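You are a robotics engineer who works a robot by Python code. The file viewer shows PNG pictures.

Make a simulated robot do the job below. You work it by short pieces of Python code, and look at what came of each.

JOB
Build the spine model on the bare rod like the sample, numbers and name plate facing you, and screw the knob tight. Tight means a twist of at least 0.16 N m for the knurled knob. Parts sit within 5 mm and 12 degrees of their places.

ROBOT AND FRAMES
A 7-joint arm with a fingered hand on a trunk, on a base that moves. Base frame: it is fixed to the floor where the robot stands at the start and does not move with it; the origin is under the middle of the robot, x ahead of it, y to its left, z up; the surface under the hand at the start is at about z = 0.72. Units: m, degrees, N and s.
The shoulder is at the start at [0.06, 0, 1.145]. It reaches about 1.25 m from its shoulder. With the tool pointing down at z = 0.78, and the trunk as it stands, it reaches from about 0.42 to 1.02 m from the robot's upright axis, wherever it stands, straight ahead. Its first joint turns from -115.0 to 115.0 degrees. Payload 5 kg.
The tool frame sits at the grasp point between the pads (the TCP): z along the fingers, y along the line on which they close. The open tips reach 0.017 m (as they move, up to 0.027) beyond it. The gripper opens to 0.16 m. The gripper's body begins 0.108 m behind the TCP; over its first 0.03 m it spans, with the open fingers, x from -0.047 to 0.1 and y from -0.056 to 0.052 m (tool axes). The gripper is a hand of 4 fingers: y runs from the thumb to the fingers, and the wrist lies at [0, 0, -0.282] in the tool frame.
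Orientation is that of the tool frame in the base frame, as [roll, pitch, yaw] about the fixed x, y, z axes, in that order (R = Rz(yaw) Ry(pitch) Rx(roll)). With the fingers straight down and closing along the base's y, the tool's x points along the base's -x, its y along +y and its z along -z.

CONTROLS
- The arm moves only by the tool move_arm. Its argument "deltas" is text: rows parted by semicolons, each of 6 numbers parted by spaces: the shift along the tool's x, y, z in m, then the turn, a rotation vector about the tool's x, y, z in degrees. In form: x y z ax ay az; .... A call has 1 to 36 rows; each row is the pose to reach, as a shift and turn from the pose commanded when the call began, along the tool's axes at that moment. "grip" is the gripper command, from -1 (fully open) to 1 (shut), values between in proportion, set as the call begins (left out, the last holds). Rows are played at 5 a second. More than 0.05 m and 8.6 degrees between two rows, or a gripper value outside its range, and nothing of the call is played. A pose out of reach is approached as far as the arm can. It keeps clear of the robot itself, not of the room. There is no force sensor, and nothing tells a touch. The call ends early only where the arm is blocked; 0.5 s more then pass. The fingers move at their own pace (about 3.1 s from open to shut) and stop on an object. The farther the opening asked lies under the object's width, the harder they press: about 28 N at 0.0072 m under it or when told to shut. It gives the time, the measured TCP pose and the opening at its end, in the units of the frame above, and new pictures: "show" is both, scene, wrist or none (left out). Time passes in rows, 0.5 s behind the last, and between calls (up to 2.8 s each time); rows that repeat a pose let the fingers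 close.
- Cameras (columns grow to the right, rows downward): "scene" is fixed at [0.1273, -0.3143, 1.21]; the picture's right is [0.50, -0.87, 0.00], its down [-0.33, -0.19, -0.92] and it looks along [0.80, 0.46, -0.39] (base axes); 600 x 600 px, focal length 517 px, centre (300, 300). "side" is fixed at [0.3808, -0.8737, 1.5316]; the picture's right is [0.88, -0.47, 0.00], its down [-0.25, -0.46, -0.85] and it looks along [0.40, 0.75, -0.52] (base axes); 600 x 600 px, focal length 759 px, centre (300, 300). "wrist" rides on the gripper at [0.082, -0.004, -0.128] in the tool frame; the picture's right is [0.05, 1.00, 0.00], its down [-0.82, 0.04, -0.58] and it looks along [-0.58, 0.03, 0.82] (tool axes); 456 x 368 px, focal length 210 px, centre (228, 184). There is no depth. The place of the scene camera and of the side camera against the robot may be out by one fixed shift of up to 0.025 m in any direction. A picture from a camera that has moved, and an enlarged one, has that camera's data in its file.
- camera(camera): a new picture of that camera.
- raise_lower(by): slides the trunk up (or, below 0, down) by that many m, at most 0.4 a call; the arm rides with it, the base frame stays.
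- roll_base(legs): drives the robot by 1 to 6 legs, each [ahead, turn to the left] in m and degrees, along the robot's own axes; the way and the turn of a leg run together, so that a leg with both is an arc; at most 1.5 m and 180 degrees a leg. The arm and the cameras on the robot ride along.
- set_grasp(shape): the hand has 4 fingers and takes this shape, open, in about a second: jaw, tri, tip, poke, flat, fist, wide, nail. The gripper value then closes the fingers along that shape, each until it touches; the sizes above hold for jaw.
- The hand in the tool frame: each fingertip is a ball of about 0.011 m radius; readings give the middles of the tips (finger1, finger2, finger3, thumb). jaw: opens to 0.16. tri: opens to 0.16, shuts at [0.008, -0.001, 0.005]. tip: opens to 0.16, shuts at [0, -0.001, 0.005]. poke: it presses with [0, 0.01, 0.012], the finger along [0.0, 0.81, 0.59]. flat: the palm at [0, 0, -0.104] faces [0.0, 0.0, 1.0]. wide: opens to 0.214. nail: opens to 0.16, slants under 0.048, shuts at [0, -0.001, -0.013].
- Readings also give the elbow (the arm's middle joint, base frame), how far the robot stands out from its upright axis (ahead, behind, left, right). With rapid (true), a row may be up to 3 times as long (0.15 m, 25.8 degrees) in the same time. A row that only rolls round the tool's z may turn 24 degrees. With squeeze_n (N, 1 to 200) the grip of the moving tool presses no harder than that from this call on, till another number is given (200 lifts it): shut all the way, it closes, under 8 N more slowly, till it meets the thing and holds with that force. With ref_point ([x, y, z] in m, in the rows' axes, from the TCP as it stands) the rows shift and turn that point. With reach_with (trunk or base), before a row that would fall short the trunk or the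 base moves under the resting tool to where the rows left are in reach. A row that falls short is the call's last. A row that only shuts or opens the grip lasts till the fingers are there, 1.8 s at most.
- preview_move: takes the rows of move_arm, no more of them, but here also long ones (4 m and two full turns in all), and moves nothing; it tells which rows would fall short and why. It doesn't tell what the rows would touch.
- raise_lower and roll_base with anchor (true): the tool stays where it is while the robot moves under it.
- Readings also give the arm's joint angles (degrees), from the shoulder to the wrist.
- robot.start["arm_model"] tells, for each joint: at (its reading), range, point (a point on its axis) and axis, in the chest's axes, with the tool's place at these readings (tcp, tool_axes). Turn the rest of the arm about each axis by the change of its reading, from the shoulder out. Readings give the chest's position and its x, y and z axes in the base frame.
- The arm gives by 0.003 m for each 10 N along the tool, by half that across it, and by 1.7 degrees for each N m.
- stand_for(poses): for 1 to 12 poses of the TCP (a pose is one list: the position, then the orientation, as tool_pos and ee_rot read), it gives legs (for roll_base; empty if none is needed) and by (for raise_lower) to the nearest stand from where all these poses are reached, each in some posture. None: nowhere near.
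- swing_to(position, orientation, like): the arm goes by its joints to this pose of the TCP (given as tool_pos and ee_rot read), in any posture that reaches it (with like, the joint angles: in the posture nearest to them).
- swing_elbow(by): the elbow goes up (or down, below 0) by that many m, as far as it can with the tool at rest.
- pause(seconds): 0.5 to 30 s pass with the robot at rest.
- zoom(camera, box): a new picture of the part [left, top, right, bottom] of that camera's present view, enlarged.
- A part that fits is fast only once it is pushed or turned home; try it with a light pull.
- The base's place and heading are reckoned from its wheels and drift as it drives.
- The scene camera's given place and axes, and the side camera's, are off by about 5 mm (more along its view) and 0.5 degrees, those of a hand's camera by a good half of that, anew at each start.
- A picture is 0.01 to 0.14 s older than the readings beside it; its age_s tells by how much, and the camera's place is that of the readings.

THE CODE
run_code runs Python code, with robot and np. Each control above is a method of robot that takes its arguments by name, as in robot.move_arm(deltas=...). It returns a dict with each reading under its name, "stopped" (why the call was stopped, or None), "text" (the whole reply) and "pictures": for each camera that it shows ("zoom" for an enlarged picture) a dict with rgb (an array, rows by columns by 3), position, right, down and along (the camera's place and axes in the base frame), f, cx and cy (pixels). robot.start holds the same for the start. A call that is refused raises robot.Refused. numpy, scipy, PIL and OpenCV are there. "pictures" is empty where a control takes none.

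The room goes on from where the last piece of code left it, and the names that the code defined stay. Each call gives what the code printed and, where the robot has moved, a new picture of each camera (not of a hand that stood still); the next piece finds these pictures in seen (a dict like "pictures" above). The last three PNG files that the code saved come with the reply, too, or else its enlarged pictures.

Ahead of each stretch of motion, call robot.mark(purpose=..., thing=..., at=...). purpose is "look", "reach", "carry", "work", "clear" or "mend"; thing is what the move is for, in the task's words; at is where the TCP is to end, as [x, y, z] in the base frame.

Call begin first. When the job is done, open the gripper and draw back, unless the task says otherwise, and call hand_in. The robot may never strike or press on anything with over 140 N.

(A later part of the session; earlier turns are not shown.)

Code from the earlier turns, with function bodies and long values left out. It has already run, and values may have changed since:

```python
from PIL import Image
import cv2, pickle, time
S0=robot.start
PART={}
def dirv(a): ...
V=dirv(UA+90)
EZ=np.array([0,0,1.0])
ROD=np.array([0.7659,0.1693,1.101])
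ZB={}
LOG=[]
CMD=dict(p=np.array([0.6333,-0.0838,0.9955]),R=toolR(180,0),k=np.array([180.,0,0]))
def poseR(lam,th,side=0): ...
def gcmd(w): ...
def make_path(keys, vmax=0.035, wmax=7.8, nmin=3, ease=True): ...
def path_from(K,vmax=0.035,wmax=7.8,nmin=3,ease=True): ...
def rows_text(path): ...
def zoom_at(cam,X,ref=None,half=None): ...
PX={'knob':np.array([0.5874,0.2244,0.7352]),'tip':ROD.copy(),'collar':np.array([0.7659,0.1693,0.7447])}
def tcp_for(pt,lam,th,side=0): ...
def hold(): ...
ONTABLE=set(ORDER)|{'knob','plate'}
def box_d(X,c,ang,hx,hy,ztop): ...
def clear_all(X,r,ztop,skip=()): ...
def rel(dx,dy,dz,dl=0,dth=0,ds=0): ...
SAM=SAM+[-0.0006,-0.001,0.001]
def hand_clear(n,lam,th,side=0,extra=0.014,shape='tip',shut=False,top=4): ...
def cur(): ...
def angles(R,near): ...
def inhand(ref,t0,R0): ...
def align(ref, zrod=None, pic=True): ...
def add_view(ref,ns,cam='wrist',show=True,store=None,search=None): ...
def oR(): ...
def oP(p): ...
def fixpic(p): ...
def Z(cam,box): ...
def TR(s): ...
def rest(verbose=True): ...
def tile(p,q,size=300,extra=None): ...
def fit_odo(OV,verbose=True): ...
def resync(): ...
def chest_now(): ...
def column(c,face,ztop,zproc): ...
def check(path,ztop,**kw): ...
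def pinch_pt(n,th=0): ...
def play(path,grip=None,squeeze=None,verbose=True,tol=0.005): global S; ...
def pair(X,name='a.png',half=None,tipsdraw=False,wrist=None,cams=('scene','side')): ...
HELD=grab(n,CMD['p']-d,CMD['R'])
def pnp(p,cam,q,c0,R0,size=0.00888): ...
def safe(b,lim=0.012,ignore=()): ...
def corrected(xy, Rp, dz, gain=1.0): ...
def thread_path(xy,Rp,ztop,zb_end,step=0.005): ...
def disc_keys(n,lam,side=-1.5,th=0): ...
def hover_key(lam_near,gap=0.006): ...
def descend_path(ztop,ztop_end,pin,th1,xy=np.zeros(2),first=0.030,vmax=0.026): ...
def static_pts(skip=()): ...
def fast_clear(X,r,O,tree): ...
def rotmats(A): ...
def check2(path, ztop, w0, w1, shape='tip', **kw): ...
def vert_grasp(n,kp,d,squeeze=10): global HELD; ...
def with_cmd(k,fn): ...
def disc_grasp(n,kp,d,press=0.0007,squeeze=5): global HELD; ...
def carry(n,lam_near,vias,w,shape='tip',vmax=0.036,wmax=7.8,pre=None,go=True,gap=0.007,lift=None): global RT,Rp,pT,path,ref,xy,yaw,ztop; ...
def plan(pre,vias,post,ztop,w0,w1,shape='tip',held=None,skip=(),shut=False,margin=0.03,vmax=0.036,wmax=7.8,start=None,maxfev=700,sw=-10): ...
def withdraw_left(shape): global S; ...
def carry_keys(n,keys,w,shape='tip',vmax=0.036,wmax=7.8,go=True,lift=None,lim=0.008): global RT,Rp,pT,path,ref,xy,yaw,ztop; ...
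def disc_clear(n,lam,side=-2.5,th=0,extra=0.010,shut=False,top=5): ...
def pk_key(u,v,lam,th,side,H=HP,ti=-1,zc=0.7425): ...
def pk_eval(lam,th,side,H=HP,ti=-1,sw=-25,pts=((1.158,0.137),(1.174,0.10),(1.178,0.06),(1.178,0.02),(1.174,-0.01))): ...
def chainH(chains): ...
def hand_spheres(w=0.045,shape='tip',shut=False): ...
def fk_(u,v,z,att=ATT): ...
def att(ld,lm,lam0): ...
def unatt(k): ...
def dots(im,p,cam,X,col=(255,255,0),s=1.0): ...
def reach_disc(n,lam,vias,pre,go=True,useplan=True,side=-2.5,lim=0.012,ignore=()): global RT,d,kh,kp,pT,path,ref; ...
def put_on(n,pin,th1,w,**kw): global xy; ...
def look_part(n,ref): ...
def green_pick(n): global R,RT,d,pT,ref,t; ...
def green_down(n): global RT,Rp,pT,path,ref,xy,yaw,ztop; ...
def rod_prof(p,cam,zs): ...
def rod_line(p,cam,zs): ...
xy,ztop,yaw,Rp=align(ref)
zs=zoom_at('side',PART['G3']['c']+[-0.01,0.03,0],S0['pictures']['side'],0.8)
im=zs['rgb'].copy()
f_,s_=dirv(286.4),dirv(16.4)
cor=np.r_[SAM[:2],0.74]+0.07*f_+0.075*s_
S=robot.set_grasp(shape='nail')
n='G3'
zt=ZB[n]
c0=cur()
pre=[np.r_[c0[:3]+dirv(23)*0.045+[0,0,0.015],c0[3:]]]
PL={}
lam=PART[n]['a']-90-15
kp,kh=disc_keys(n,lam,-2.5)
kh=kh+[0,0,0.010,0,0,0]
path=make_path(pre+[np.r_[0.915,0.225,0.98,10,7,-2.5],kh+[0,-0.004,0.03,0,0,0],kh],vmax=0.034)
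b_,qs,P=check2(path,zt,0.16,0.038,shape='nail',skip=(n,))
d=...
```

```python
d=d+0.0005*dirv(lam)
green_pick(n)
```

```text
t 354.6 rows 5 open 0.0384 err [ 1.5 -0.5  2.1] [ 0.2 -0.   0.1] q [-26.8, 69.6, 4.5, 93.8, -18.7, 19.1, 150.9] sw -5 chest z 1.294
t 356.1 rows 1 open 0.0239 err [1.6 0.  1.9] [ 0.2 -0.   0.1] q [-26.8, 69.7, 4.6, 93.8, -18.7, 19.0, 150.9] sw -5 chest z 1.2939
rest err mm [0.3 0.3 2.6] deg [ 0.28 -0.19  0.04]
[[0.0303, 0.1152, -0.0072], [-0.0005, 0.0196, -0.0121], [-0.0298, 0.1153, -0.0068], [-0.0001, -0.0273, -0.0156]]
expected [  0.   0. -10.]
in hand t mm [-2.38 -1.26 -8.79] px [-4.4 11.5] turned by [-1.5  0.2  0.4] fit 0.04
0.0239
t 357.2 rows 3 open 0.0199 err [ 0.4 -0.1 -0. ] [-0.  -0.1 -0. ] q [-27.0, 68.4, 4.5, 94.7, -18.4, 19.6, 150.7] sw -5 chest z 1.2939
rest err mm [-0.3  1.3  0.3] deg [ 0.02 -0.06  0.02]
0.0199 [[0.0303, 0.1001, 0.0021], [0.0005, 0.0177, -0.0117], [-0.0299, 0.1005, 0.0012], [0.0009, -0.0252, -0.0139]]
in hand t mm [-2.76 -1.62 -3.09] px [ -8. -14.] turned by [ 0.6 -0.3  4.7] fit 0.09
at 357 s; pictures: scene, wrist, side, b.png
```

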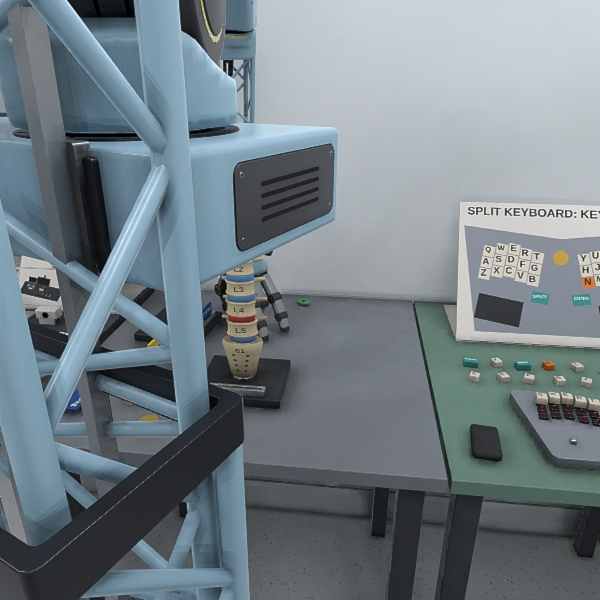

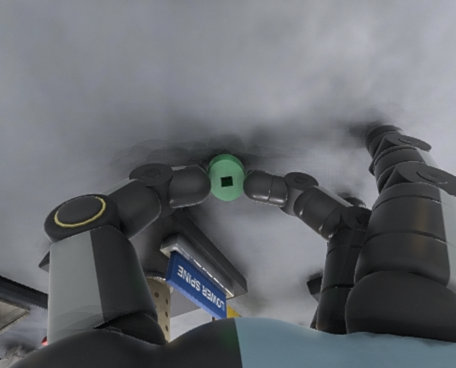

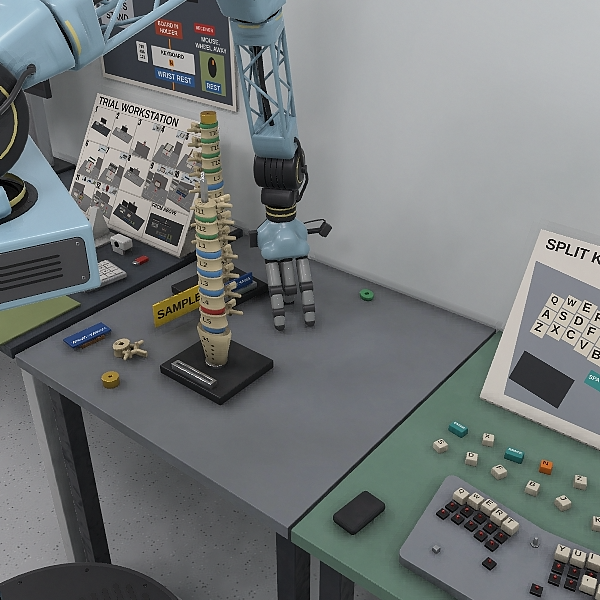

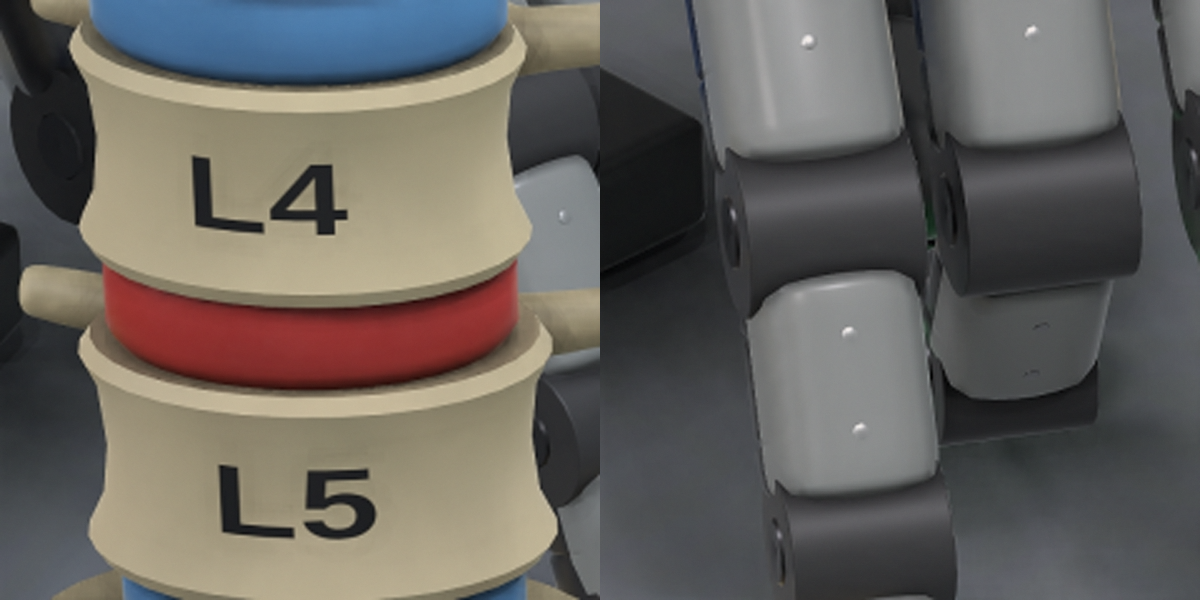

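```python
play(make_path([rel(4,-22,14,6,0,0)],vmax=0.008,wmax=3)); pT,RT,ref=rest(); print(S['opening'],S['fingertips'])
t,R,pw,qw=inhand(ref,HELD['t'],HELD['R'])
zw=Z('wrist',[170,130,290,227]); Image.fromarray(cv2.resize(zw['rgb'],None,fx=1.6,fy=1.6,interpolation=cv2.INTER_CUBIC)).save('b.png')
```

```text
t 358.7 rows 6 open 0.0189 err [-0.5  0.2 -0.2] [-0.  -0.1 -0.1] q [-24.8, 66.5, 5.0, 97.1, -20.9, 18.9, 145.5] sw -5 chest z 1.2939
rest err mm [-2.1  0.7  1.6] deg [ 0.17 -0.09 -0.17]
0.0189 [[0.0303, 0.1001, 0.0021], [0.0005, 0.0177, -0.0117], [-0.0299, 0.1005, 0.0012], [0.0001, -0.025, -0.0136]]
in hand t mm [-2.64 -1.38 -2.83] px [ -5.9 -16. ] turned by [-0.2 -0.3  0.4] fit 0.15
at 359 s; pictures: scene, wrist, side, b.png
```

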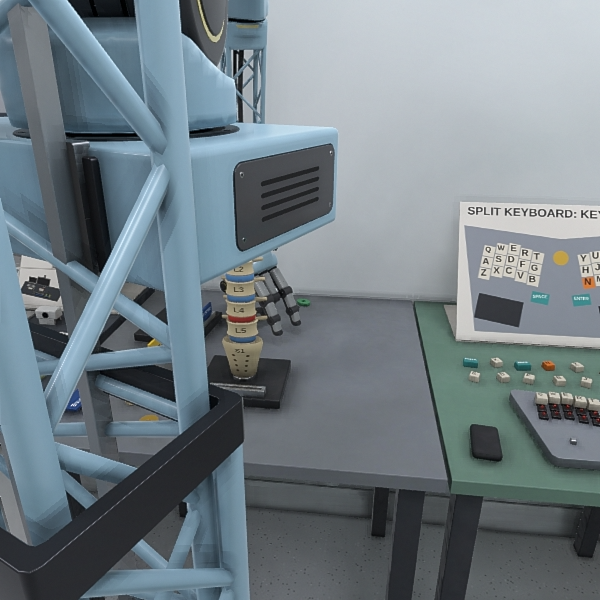

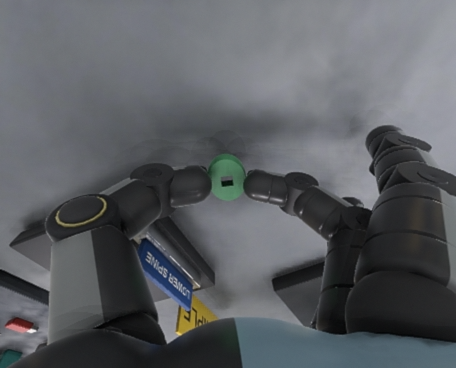

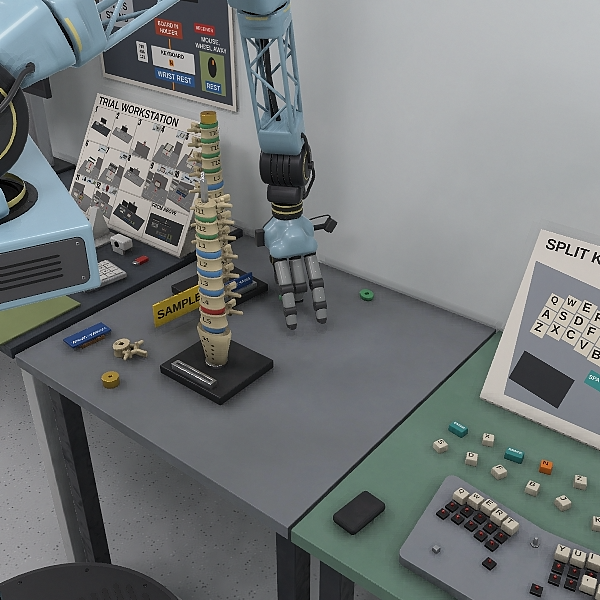

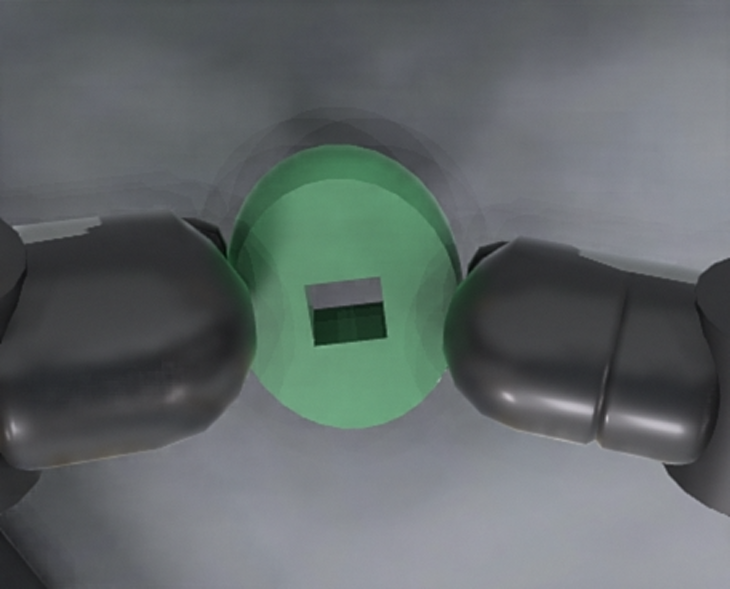

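```python
S=robot.pause(seconds=1.5); print(S['time'],S['opening'],S['fingertips'])
pT,RT,ref=rest(); t,R,pw,qw=inhand(ref,t,R)
```

```text
360.2 0.0189 [[0.0303, 0.1001, 0.0021], [0.0005, 0.0177, -0.0117], [-0.0299, 0.1005, 0.0012], [0.0001, -0.025, -0.0136]]
rest err mm [-2.   0.8  1.5] deg [ 0.14 -0.08 -0.22]
in hand t mm [-2.6  -1.38 -2.89] px [ -5.9 -16. ] turned by [-0.1  0.1 -0.1] fit 0.14
at 360 s; pictures: scene, wrist, side, 762_zoom.png
```

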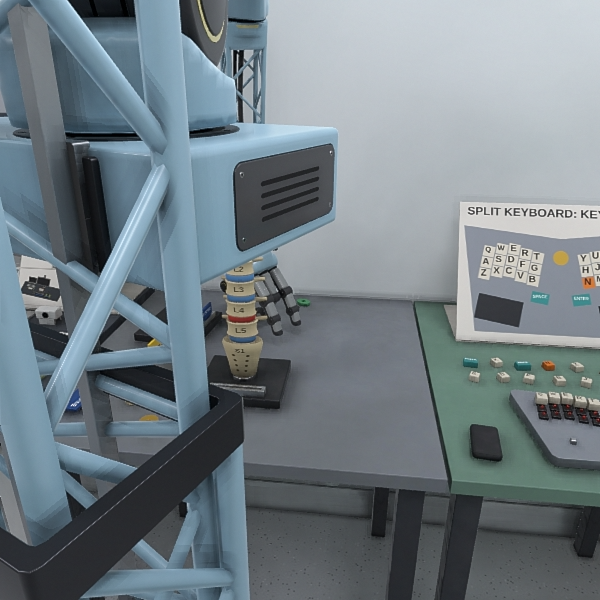

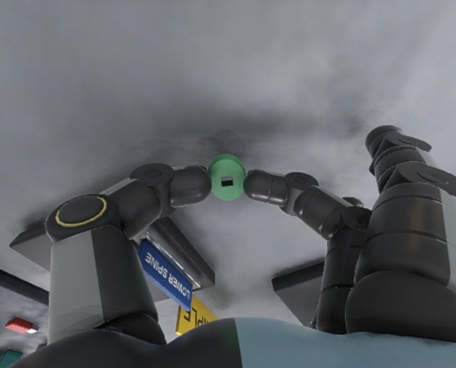

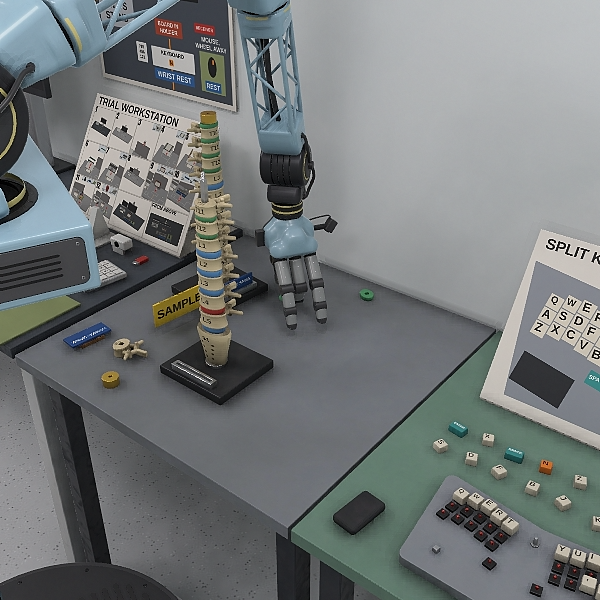

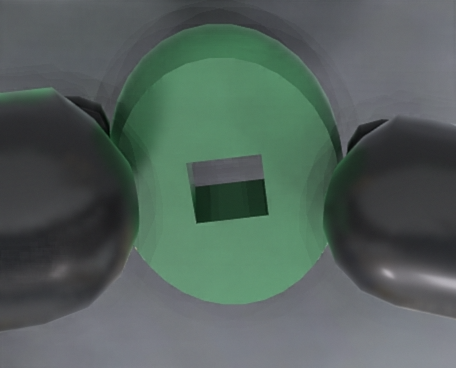

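```python
HELD['t']=t; HELD['R']=R
kh=hover_key(113,0.007); c0=cur(); print(kh)
keys=[np.r_[0.965,0.265,0.85,12,0,-2.5],np.r_[0.925,0.215,1.02,50,0,-2.5],np.r_[0.85,0.188,1.125,82,0,-2],kh+[0.004,0.001,0.02,-2,0,0],kh]
ok=carry_keys(n,keys,0.019,shape='nail',vmax=0.028,wmax=6); print(ok)
```

```text
[  0.7656   0.1713   1.1138 103.4938  -0.1489  -1.3299]
rows 23 tight: [('part:rod', 1, 22), ('hand:rod', 14, 22), ('part:table', 23, 0), ('hand:table', 23, 0), ('hand:sbase', 28, 0), ('part:stack', 48, 22)]
  q end [ 27.  16.  57. 142. -28.  31.  40.] sw -14 margin [ 82.  32.  87.   5. 128.  78.  26.] max step [4. 3. 4. 3. 3. 2. 7.]
t 365.3 rows 23 open 0.018 err [0.3 0.3 0.7] [ 0.1 -0.2 -0.4] q [27.3, 16.6, 58.0, 142.0, -28.9, 30.7, 41.6] sw -15 chest z 1.2953
rest err mm [-1.3  1.1  1.6] deg [ 0.01  0.07 -0.36]
in hand t mm [-3.43 -0.35 -1.34] px [  2.2 -17.4] turned by [ 4.2 -1.4  2.1] fit 0.07
side -0.57 wrist 0.13 rod -0.80 (10.57) -> offset mm [0.8  0.52] top z 1.1177 | by readings [0.12 0.08] 1.1167 | yaw -2.5 up [3.9 2.2]
True
at 365 s; pictures: scene, wrist, side, t.png
```

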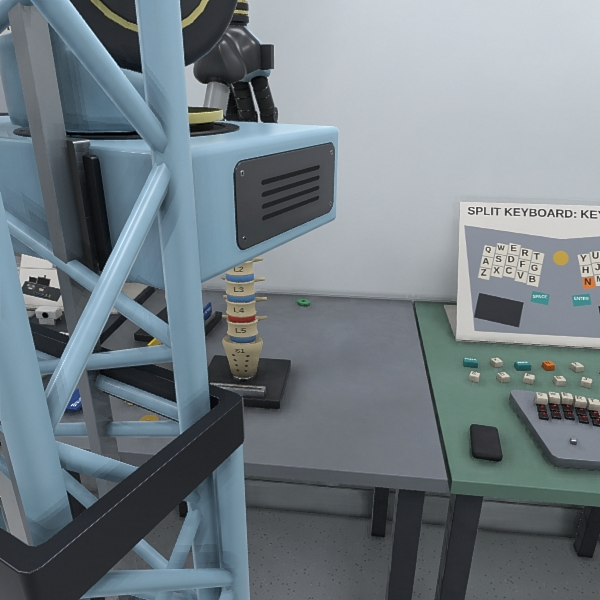

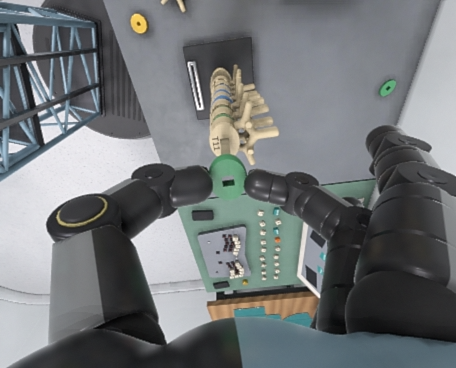

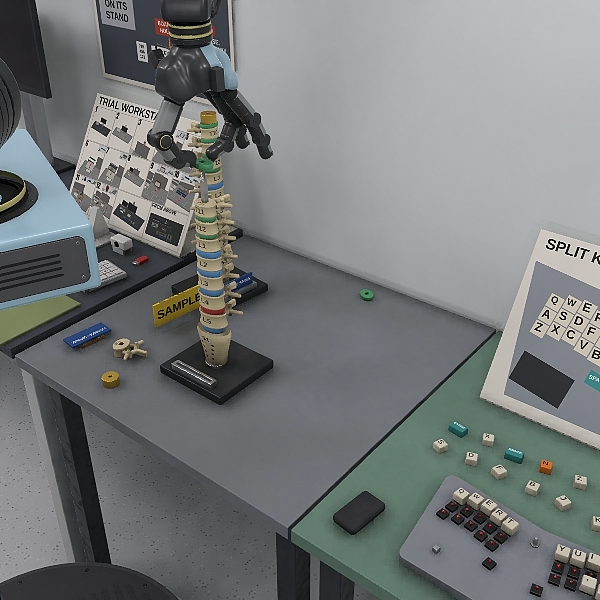

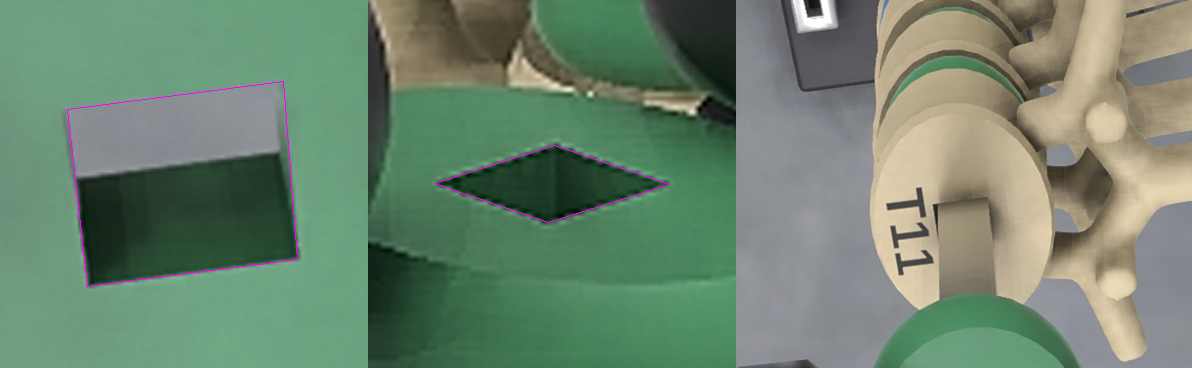

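```python
t,R,pw,qw=inhand(ref,HELD['t'],HELD['R']); HELD['t']=t; HELD['R']=R
e=(0.5*(pT+TR(S)[0])-CMD['p'])[:2]; xy=0.8*xy-0.4*e
robot.mark(purpose='carry',thing='green disc down the rod',at=[float(ROD[0]),float(ROD[1]),float(ZB[n]+0.005)])
play(thread_path(xy,Rp,ztop,1.094)); pT,RT,ref=rest(); print(S['opening']); xy,ztop,yaw,Rp=align(ref)
```

```text
in hand t mm [-3.4  -0.35 -1.37] px [  2.1 -17.4] turned by [ 4.3 -1.4  2.1] fit 0.08
t 366.6 rows 5 open 0.0175 err [0.1 0.3 0.8] [-0.1 -0.  -0.3] q [24.2, 16.1, 53.8, 145.4, -35.0, 22.8, 44.4] sw -13 chest z 1.2953
rest err mm [-0.5  0.6  1. ] deg [-0.17  0.12 -0.2 ]
0.0175
in hand t mm [-2.87 -0.41 -2.  ] px [  2.  -18.1] turned by [-0.5  1.3 -0.5] fit 0.20
side 0.87 wrist -0.21 rod -3.38 (0.23) -> offset mm [0.93 5.03] top z 1.0992 | by readings [-0.22 -0.04] 1.1011 | yaw 0.8 up [-0.1 -1.1]
at 367 s; pictures: scene, wrist, side, t.png
```

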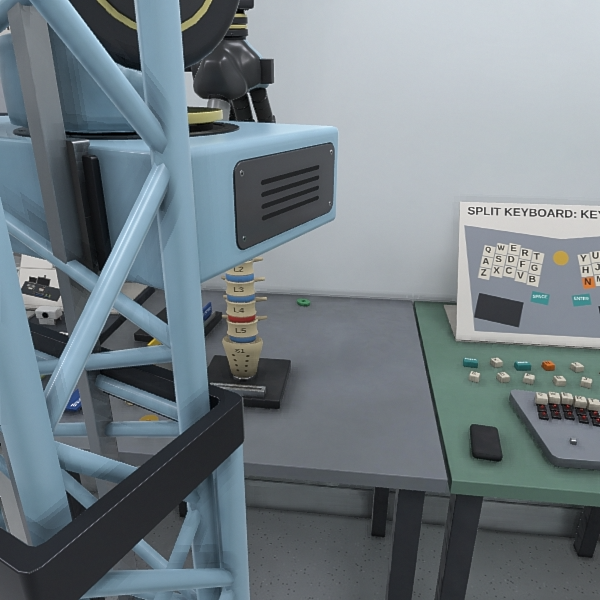

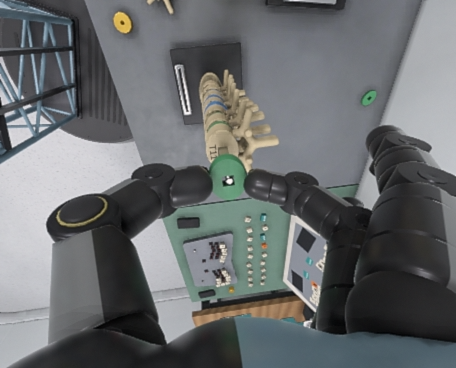

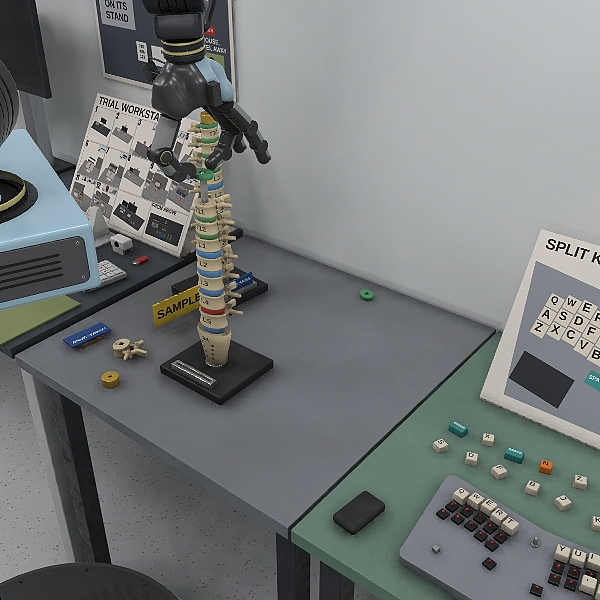

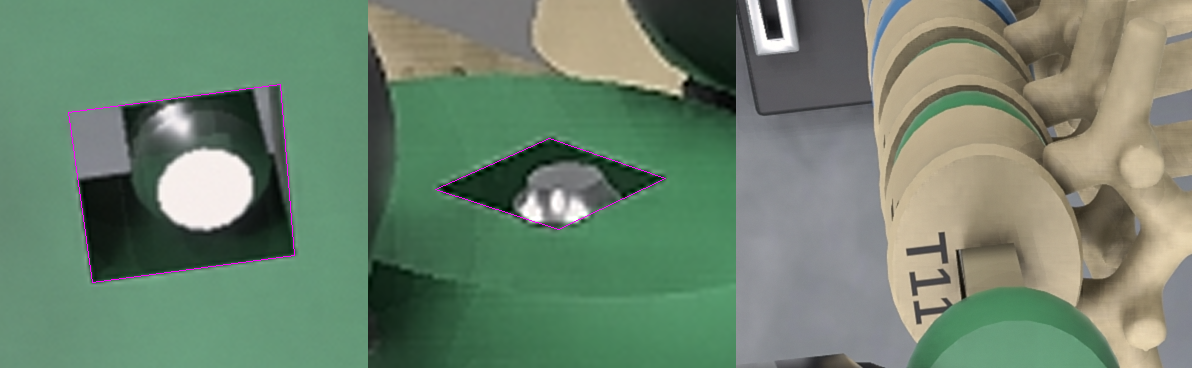

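```python
xy=np.array([-0.0009,0.0001]); ztop=1.1015
rows=[rel(0.9,-0.1,-z) for z in (2,6,10,15)]
k=rows[-1]; top=k[:3]+CMD['R']@HELD['t']
for dz,ds,dth in ((8,1.5,1.5),(16,3,3),(21,4,4),(23.5,4.5,4.5)):
    a_=k[3:]+[0,dth,ds]; rows.append(np.r_[top-EZ*dz/1000-poseR(*a_)@HELD['t'],a_])
path=np.array(rows); b_,qs,_=check(path,0.80,w=0.028,shape='nail',shut=True); print(qs[:,3].round(1), 'top ends at',ztop-0.0385)
if qs[:,3].max()<146.8:
    play(path); pT,RT,ref=rest(); print(S['opening'])
    pair(np.r_[ROD[:2],ZB[n]+0.005],half=0.6,name='b.png',cams=('side',),wrist=[150,100,310,229])
```

```text
rows 8 tight: [('hand:rod', 7, 4), ('hand:sample', 155, 3), ('arm:rod', 227, 7), ('hand:stack', 253, 7), ('hand:sbase', 298, 7), ('hand:sign', 305, 7), ('hand:stand', 309, 7)]
  q end [ 11.  23.  43. 143. -45.  27.  55.] sw -15 limit margin [ 88.  34.  93.   1. 119.  88. 117.] min|j6| 21.0 max step [3. 2. 3. 1. 2. 2. 3.]
[145.4 145.3 145.4 145.5 145.7 144.7 143.8 143.1 142.8] top ends at 1.063
t 368.5 rows 8 open 0.0176 err [-0.4 -1.2  2. ] [ 0.2 -0.3 -0.1] q [10.7, 22.4, 42.6, 143.0, -44.6, 26.4, 55.2] sw -15 chest z 1.2953
rest err mm [ 0.3 -0.1  2.3] deg [ 0.13 -0.09 -0.17]
0.0176
at 368 s; pictures: scene, wrist, side, b.png
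```

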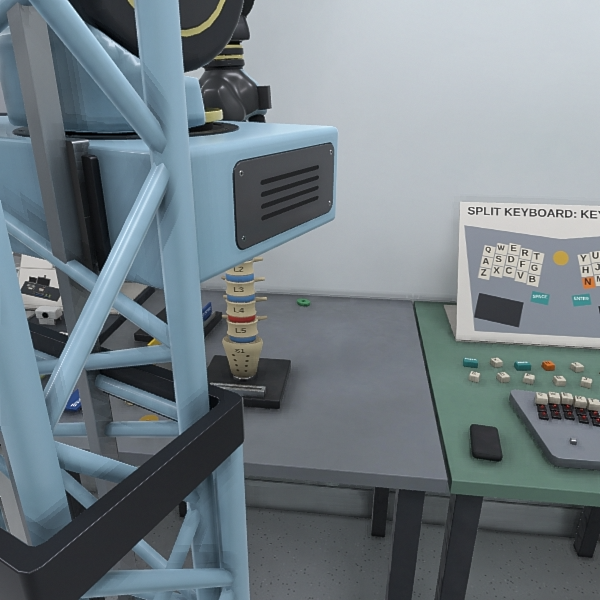

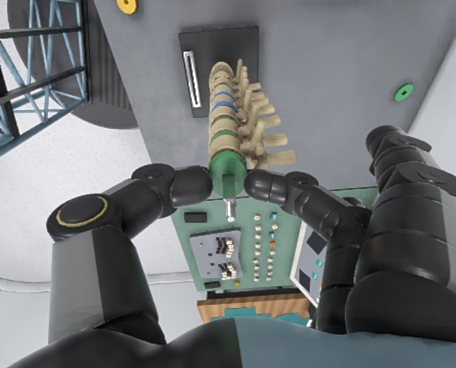

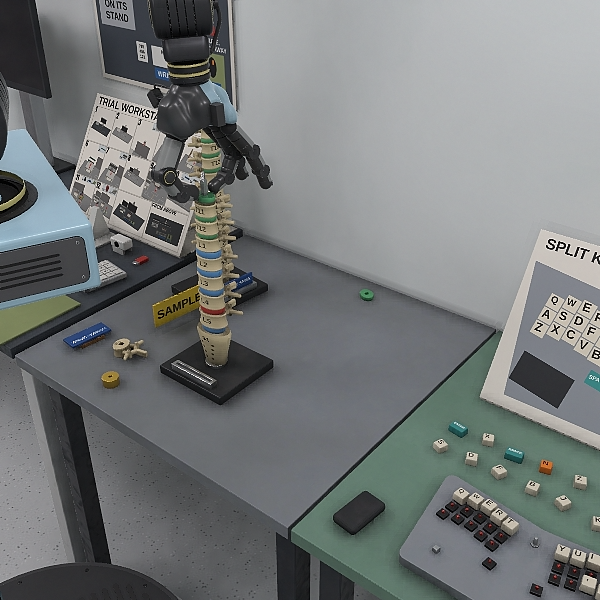

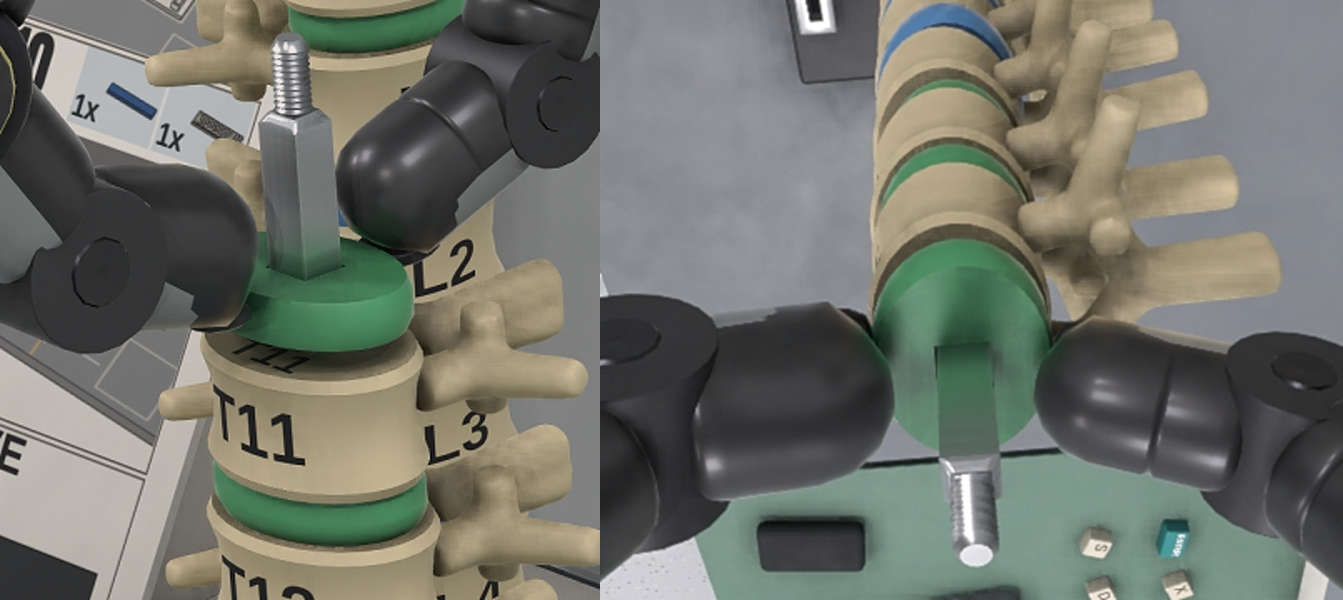

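```python
n='T10'; zt=ZB[n]; print(PART[n],PX['knob'],ONTABLE)
for dl in (0,-6,-12):
  for th,side in ((0,-2.5),(0,-5),(-6,-4),(6,-5)):
    lam=PART[n]['a']+180+dl; print(dl,th,side,hand_clear(n,lam,th,side,extra=0.012,top=4),hand_clear(n,lam,th,side,shut=True,extra=0,top=3))
for th,side in ((0,-2.5),(10,-5),(-10,-5)): print('front',th,side,hand_clear(n,PART[n]['a'],th,side,extra=0.012,top=4),hand_clear(n,PART[n]['a'],th,side,shut=True,extra=0,top=3))
zs=Z('side',[50,300,190,410]); Image.fromarray(zs['rgb']).save('a.png')
```

```text
{'c': array([0.6308, 0.306 , 0.7395]), 'a': np.float64(130.33917485620574)} [0.5857 0.2237 0.7354] {'T10', 'plate', 'G4', 'knob'}
0 0 -2.5 [('sign', 6), ('knob', 18), ('table', 22), ('plate', 29)] [('knob', -1), ('sign', 9), ('table', 15)]
0 0 -5 [('sign', 5), ('table', 20), ('knob', 22), ('plate', 29)] [('knob', 4), ('sign', 9), ('table', 20)]
0 -6 -4 [('sign', 7), ('table', 21), ('knob', 23), ('plate', 29)] [('knob', 5), ('sign', 10), ('table', 15)]
0 6 -5 [('sign', 4), ('knob', 19), ('table', 20), ('plate', 28)] [('knob', 1), ('sign', 6), ('table', 17)]
-6 0 -2.5 [('sign', 3), ('table', 22), ('knob', 24), ('plate', 32)] [('knob', 3), ('sign', 7), ('table', 15)]
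-6 0 -5 [('sign', 2), ('table', 20), ('knob', 27), ('plate', 32)] [('sign', 6), ('knob', 7), ('table', 20)]
-6 -6 -4 [('sign', 4), ('table', 21), ('knob', 29), ('plate', 33)] [('sign', 8), ('knob', 8), ('table', 15)]
-6 6 -5 [('sign', 1), ('table', 20), ('knob', 24), ('plate', 32)] [('knob', 3), ('sign', 4), ('table', 17)]
-12 0 -2.5 [('sign', 1), ('table', 22), ('knob', 31), ('plate', 36)] [('sign', 6), ('knob', 10), ('table', 15)]
-12 0 -5 [('sign', 1), ('table', 20), ('knob', 34), ('plate', 36)] [('sign', 4), ('knob', 12), ('table', 20)]
-12 -6 -4 [('sign', 1), ('table', 21), ('knob', 36), ('plate', 36)] [('sign', 6), ('knob', 14), ('table', 15)]
-12 6 -5 [('sign', 0), ('table', 20), ('knob', 31), ('plate', 36)] [('sign', 4), ('knob', 10), ('table', 17)]
front 0 -2.5 [('sign', -16), ('table', 22), ('knob', 23), ('plate', 31)] [('sign', -25), ('table', 15), ('knob', 25)]
front 10 -5 [('sign', -11), ('table', 19), ('knob', 23), ('plate', 30)] [('sign', -18), ('table', 14), ('knob', 26)]
front -10 -5 [('sign', -19), ('knob', 18), ('table', 19), ('plate', 31)] [('sign', -21), ('table', 14), ('knob', 21)]
at 368 s; pictures: a.png
```

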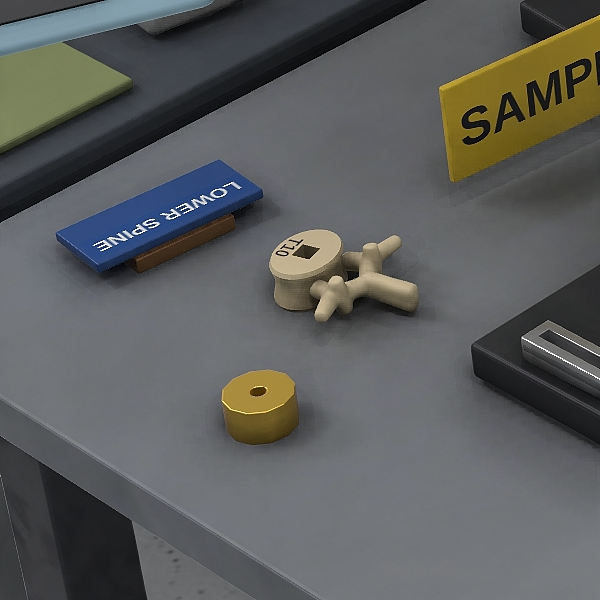

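```python
_clear_all=clear_all
SG0,SG1=np.array([0.711,0.342,0.]),np.array([0.826,0.377,0.])
def clear_all(X,r,ztop,skip=()):
    D=_clear_all(X,r,ztop,skip)
    D['sign']=np.min(box_d(X,(SG0+SG1)/2,17,0.062,0.004,0.781)-r)
    if 'knob' in D: D['knob']=np.min(np.hypot(np.clip(np.linalg.norm(X[:,:2]-PX['knob'][:2],axis=1)-0.0155,0,None),np.clip(X[:,2]-0.736,0,None))-r)
    return D
im=zs['rgb'].copy(); dots(im,zs,'side',np.array([SG0+[0,0,z] for z in (0.72,0.73,0.74,0.75,0.76,0.77,0.78)]),col=(255,0,255)); Image.fromarray(im).save('a.png')
for dl,th,side in ((0,-3,-5),(-4,-3,-4.5),(-4,0,-4.5),(-7,2,-4.5)):
    lam=PART[n]['a']+180+dl; print(dl,th,side,hand_clear(n,lam,th,side,extra=0.012,top=4),hand_clear(n,lam,th,side,shut=True,extra=0,top=3))
k1=np.r_[CMD['p']+[0,0,0.06]+0.02*V,CMD['k']+[-3,0,0]]
robot.mark(purpose='clear',thing='green disc',at=[float(v) for v in k1[:3]])
play(hold(),grip=gcmd(0.038))
play(make_path([rel(0,0,15),k1],vmax=0.03)); S=robot.set_grasp(shape='tip'); LOG.append(S)
th=0; c0=cur()
for lam,vias in ((PART[n]['a']-180-5,[np.r_[0.72,0.27,1.10,50,4,-2],np.r_[0.645,0.315,0.95,-15,2,-4]]),(PART[n]['a']+180-5,[np.r_[0.72,0.27,1.10,170,4,-2],np.r_[0.645,0.315,0.95,260,2,-4]])):
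    kp=tcp_for(pinch_pt(n,th),lam,th,-4.5); kh=kp+[0,0,0.032,0,0,0]
    path=make_path(vias+[kh+[0,0,0.04,0,0,0],kh],0.036,7.8)
    b_,qs,P=check2(path,zt,0.16,0.05,skip=(n,)); print(qs[::3].round(0))
    if lam<0: print(robot.preview_move(deltas=rows_text(path))['text'][:500])
```

```text
0 -3 -5 [('sign', 15), ('table', 20), ('knob', 26), ('plate', 29)] [('knob', 6), ('sign', 17), ('table', 18)]
-4 -3 -4.5 [('sign', 13), ('table', 20), ('knob', 27), ('plate', 31)] [('knob', 6), ('sign', 15), ('table', 17)]
-4 0 -4.5 [('sign', 11), ('table', 20), ('knob', 26), ('plate', 31)] [('knob', 4), ('sign', 13), ('table', 19)]
-7 2 -4.5 [('sign', 9), ('table', 20), ('knob', 27), ('plate', 33)] [('knob', 5), ('sign', 12), ('table', 18)]
t 369.9 rows 1 open 0.0375 err [-0.6 -1.2  2.1] [ 0.2 -0.3 -0.2] q [10.7, 22.3, 42.6, 143.1, -44.6, 26.4, 55.3] sw -15 chest z 1.2953
t 371.3 rows 5 open 0.0378 err [ 0.5 -0.5 -1. ] [ 0.2 -0.2 -0.2] q [19.3, 15.5, 54.6, 141.1, -29.8, 33.3, 47.1] sw -13 chest z 1.2977
rows 24 tight: [('hand:rod', -9, 8), ('hand:stack', -2, 11), ('hand:sign', 17, 23), ('hand:table', 33, 23), ('hand:plate', 39, 23), ('hand:knob', 47, 23)]
  q end [-53.  60.   1. 133.  -6.  -9. 204.] sw -1 margin [ 59.  34.  92.   6. 134.  80. -32.] max step [ 5.  5.  5.  2.  4.  4. 10.]
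[[ 19.  16.  55. 141. -30.  33.  47.]
 [  9.  17.  50. 139. -29.  35.  68.]
 [  2.  18.  45. 138. -28.  35.  86.]
 [ -8.  19.  39. 137. -26.  34. 111.]
 [-16.  21.  34. 138. -26.  31. 130.]
 [-31.  27.  22. 139. -28.  22. 159.]
 [-41.  32.  13. 140. -27.  15. 176.]
 [-50.  40.   4. 139. -18.   5. 192.]
 [-53.  51.   1. 137.  -7.  -4. 204.]
 [-53.  60.   1. 133.  -6.  -9. 204.]]
every row is in reach
fingertips at the last pose, as now bent (base frame): [[0.55, 0.212, 0.798], [0.561, 0.257, 0.773], [0.516, 0.262, 0.796], [0.706, 0.36, 0.761]]
rows 30 tight: [('hand:sign', 17, 29), ('hand:table', 33, 29), ('hand:plate', 39, 29), ('hand:rod', 44, 10), ('hand:stack', 45, 12), ('hand:knob', 47, 29)]
  q end [ -13.   73.   38.  133. -110.   40.  -70.] sw -44 margin [ 93.  34.  81.   3.  54.  75. 100.] max step [2. 4. 3. 2. 5. 1. 6.]
[[  19.   16.   55.  141.  -30.   33.   47.]
 [  18.   17.   58.  141.  -35.   34.   39.]
 [  17.   19.   60.  141.  -39.   34.   31.]
 [  16.   23.   64.  142.  -47.   33.   18.]
 [  15.   26.   66.  142.  -51.   33.    9.]
 [  13.   31.   66.  144.  -61.   33.   -3.]
 [   9.   36.   64.  144.  -68.   33.  -11.]
 [   4.   44.   60.  144.  -78.   34.  -24.]
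 [  -1.   52.   55.  142.  -87.   36.  -39.]
 [  -6.   58.   50.  140.  -93.   37.  -58.]
 [ -12.   66.   42.  137. -102.   39.  -72.]
 [ -13.   73.   38.  133. -110.   40.  -70.]]
at 372 s; pictures: scene, wrist, side, a.png
```

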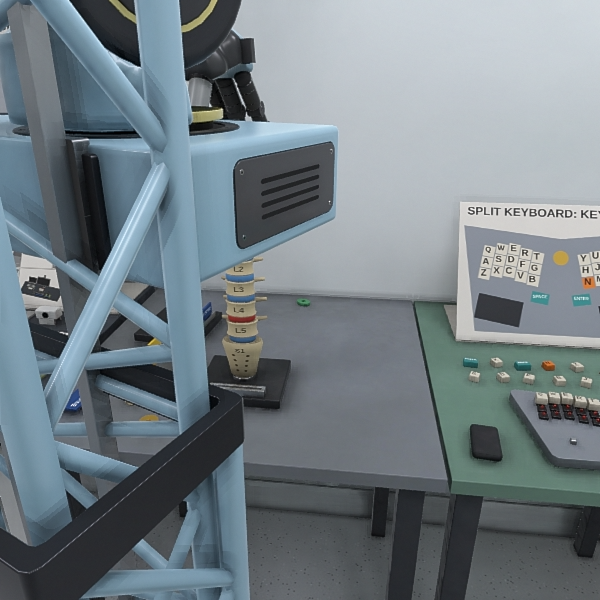

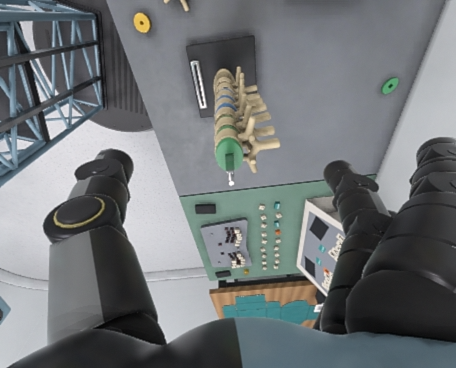

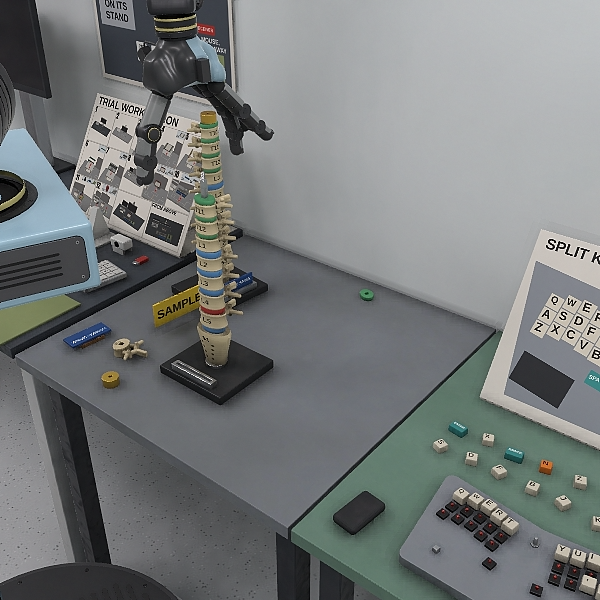

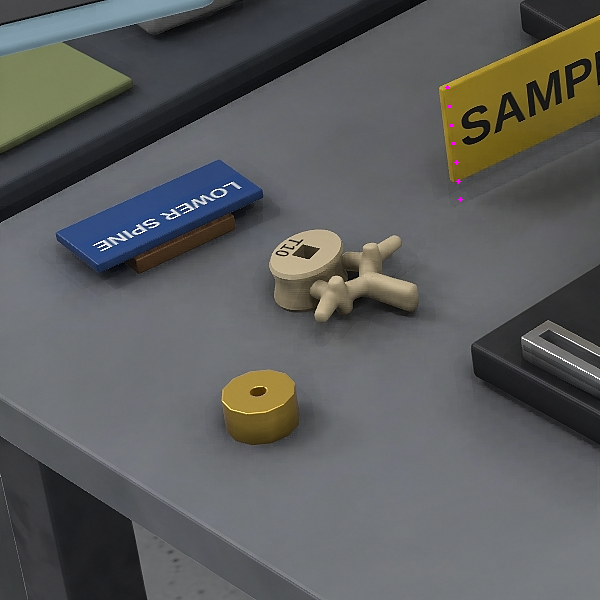

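```python
lam=PART[n]['a']-180-3; th=-3; kp=tcp_for(pinch_pt(n,th),lam,th,-4.8); kh=kp+[0,0,0.034,0,0,0]
vias=[np.r_[0.725,0.265,1.145,45,4,-2],np.r_[0.655,0.315,1.04,-25,1,-4]]
path=plan([],vias,[kh+[-0.004,0,0.05,0,0,0],kh],zt,0.16,0.05,skip=(n,))
b_,qs,P=check2(path,zt,0.16,0.05,skip=(n,)); print(path[::2].round(3))
pv=robot.preview_move(deltas=rows_text(path)); print(pv['text'][:100])
b_.pop('joint',None)
if safe(b_,0.015) and pv['text'].startswith('every row'):
    robot.mark(purpose='reach',thing='vertebra T10',at=[float(v) for v in kp[:3]])
    play(path,grip=gcmd(0.05),squeeze=10); pT,RT,ref=rest(); d=look_part(n,ref); print(d)
    pair(PART[n]['c']+[0,0,0.02],half=1.4,name='b.png',cams=('side',))
```

```text
vias [[0.722, 0.223, 1.143, 29.175, 5.281], [0.66, 0.296, 0.959, -37.112, 1.406]] cost 36.0
rows 26 tight: [('hand:sign', 19, 25), ('hand:rod', 20, 8), ('hand:table', 34, 25), ('hand:stack', 35, 19), ('hand:plate', 38, 25), ('hand:knob', 48, 25)]
  q end [-59.  59.  -3. 133. -14.  -7. 214.] sw 3 margin [ 53.  29.  92.   6. 134.  75. -42.] max step [ 8.  5.  6.  2.  3.  5. 11.]
[[  0.757   0.19    1.122  99.964   3.341  -1.131]
 [  0.753   0.193   1.132  86.259   4.157  -1.21 ]
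 [  0.746   0.199   1.139  71.016   4.759  -1.362]
 [  0.738   0.207   1.142  55.766   5.103  -1.567]
 [  0.729   0.216   1.143  40.513   5.255  -1.808]
 [  0.72    0.226   1.142  25.26    5.262  -2.072]
 [  0.708   0.241   1.122  10.013   4.896  -2.425]
 [  0.696   0.259   1.085  -5.219   4.171  -2.86 ]
 [  0.681   0.278   1.034 -20.43    3.117  -3.361]
 [  0.663   0.294   0.97  -35.096   1.666  -3.915]
 [  0.642   0.302   0.903 -46.349  -0.81   -4.452]
 [  0.627   0.306   0.835 -52.522  -2.946  -4.792]
 [  0.629   0.306   0.785 -52.661  -3.     -4.8  ]]
every row is in reach
fingertips at the last pose, as now bent (base frame): [[0.553, 0.211, 0.802],
t 378.6 rows 26 open 0.0498 err [-0.5  1.2  0.4] [ 0.2  0.1 -0.1] q [-50.3, 59.3, 5.1, 132.5, 42.5, -8.6, 154.1] sw -5 chest z 1.2972
rest err mm [-0.7  0.9  0.2] deg [ 0.32 -0.1   0.06]
look T10 shift mm [-0. -1. -0.] yaw diff -0.1 pnp z -0.6 fit 0.01
[-0.0004 -0.0003  0.    ]
at 379 s; pictures: scene, wrist, side, b.png
```

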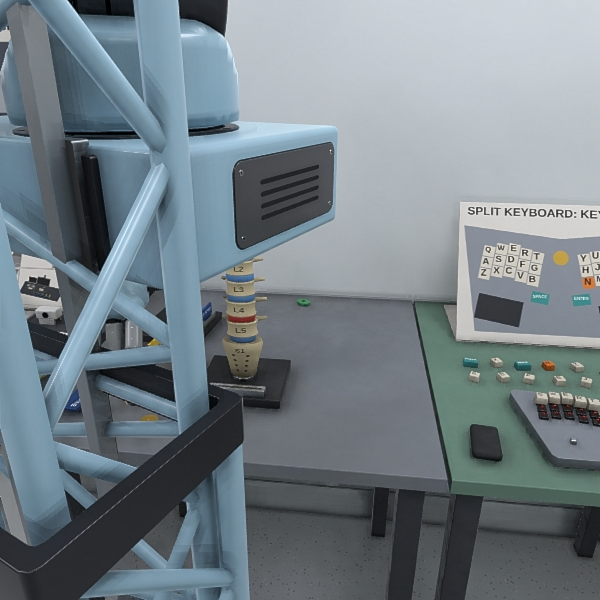

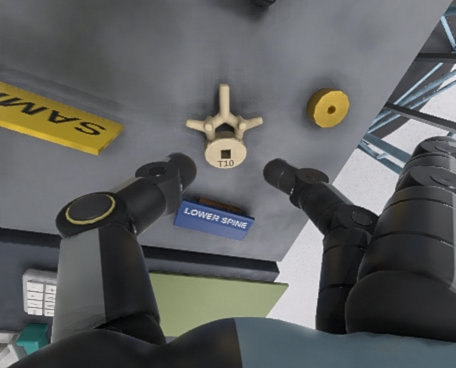

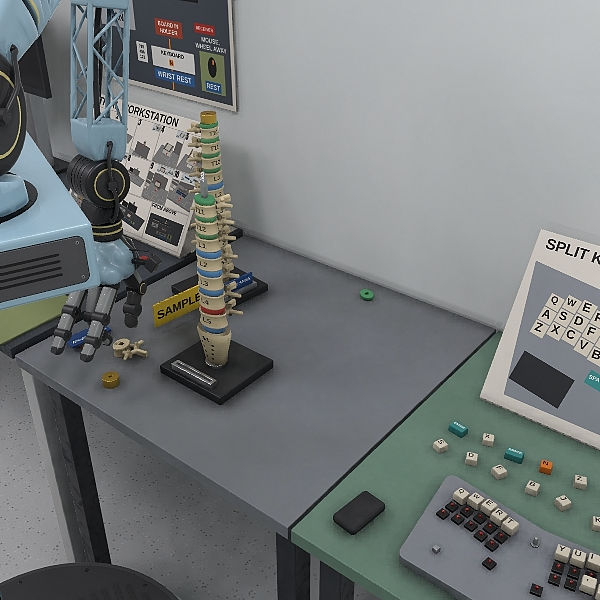

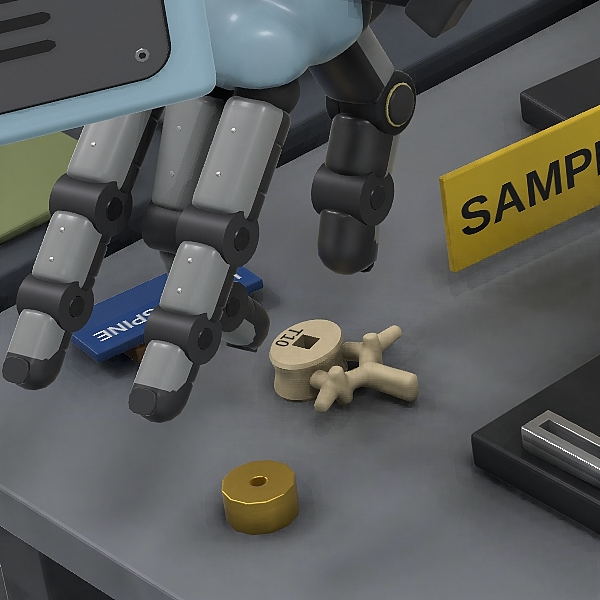

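```python
PLV=[Z('wrist',[165,180,265,261])]; KNV=[Z('wrist',[290,75,366,136])]
d=d+[0,0,-0.001]
ok,ref=vert_grasp(n,kp,d); print(ok,S['opening'])
Image.fromarray(np.hstack([PLV[0]['rgb'],KNV[0]['rgb']])).save('a.png')
pair(PART[n]['c']+[-0.02,-0.03,0.01],half=1.1,name='b.png',cams=('side',),wrist=[150,100,310,229])
```

```text
t 380.1 rows 5 open 0.0503 err [1.  1.7 1.2] [ 0.5 -0.3  0.1] q [-46.4, 64.2, 8.6, 130.3, 45.6, -13.3, 148.9] sw -9 chest z 1.2974
t 382.0 rows 1 open 0.0339 err [1.3 1.7 1. ] [ 0.5 -0.4  0. ] q [-46.3, 64.2, 8.7, 130.3, 45.6, -13.4, 148.9] sw -10 chest z 1.2973
rest err mm [1.7 1.7 1.5] deg [ 0.67 -0.43  0.08]
[[0.0299, 0.1072, -0.0018], [-0.0003, 0.0245, 0.0062], [-0.0298, 0.1108, -0.0043], [0.0003, -0.0301, 0.0044]]
expected [ 0.2 -0.2  1.1]
in hand t mm [ 0.9  -0.2   1.88] px [  4.9 -61.9] turned by [-1.1 -0.1 -0.1] fit 0.14
True 0.0339
at 382 s; pictures: scene, wrist, side, a.png, b.png
```

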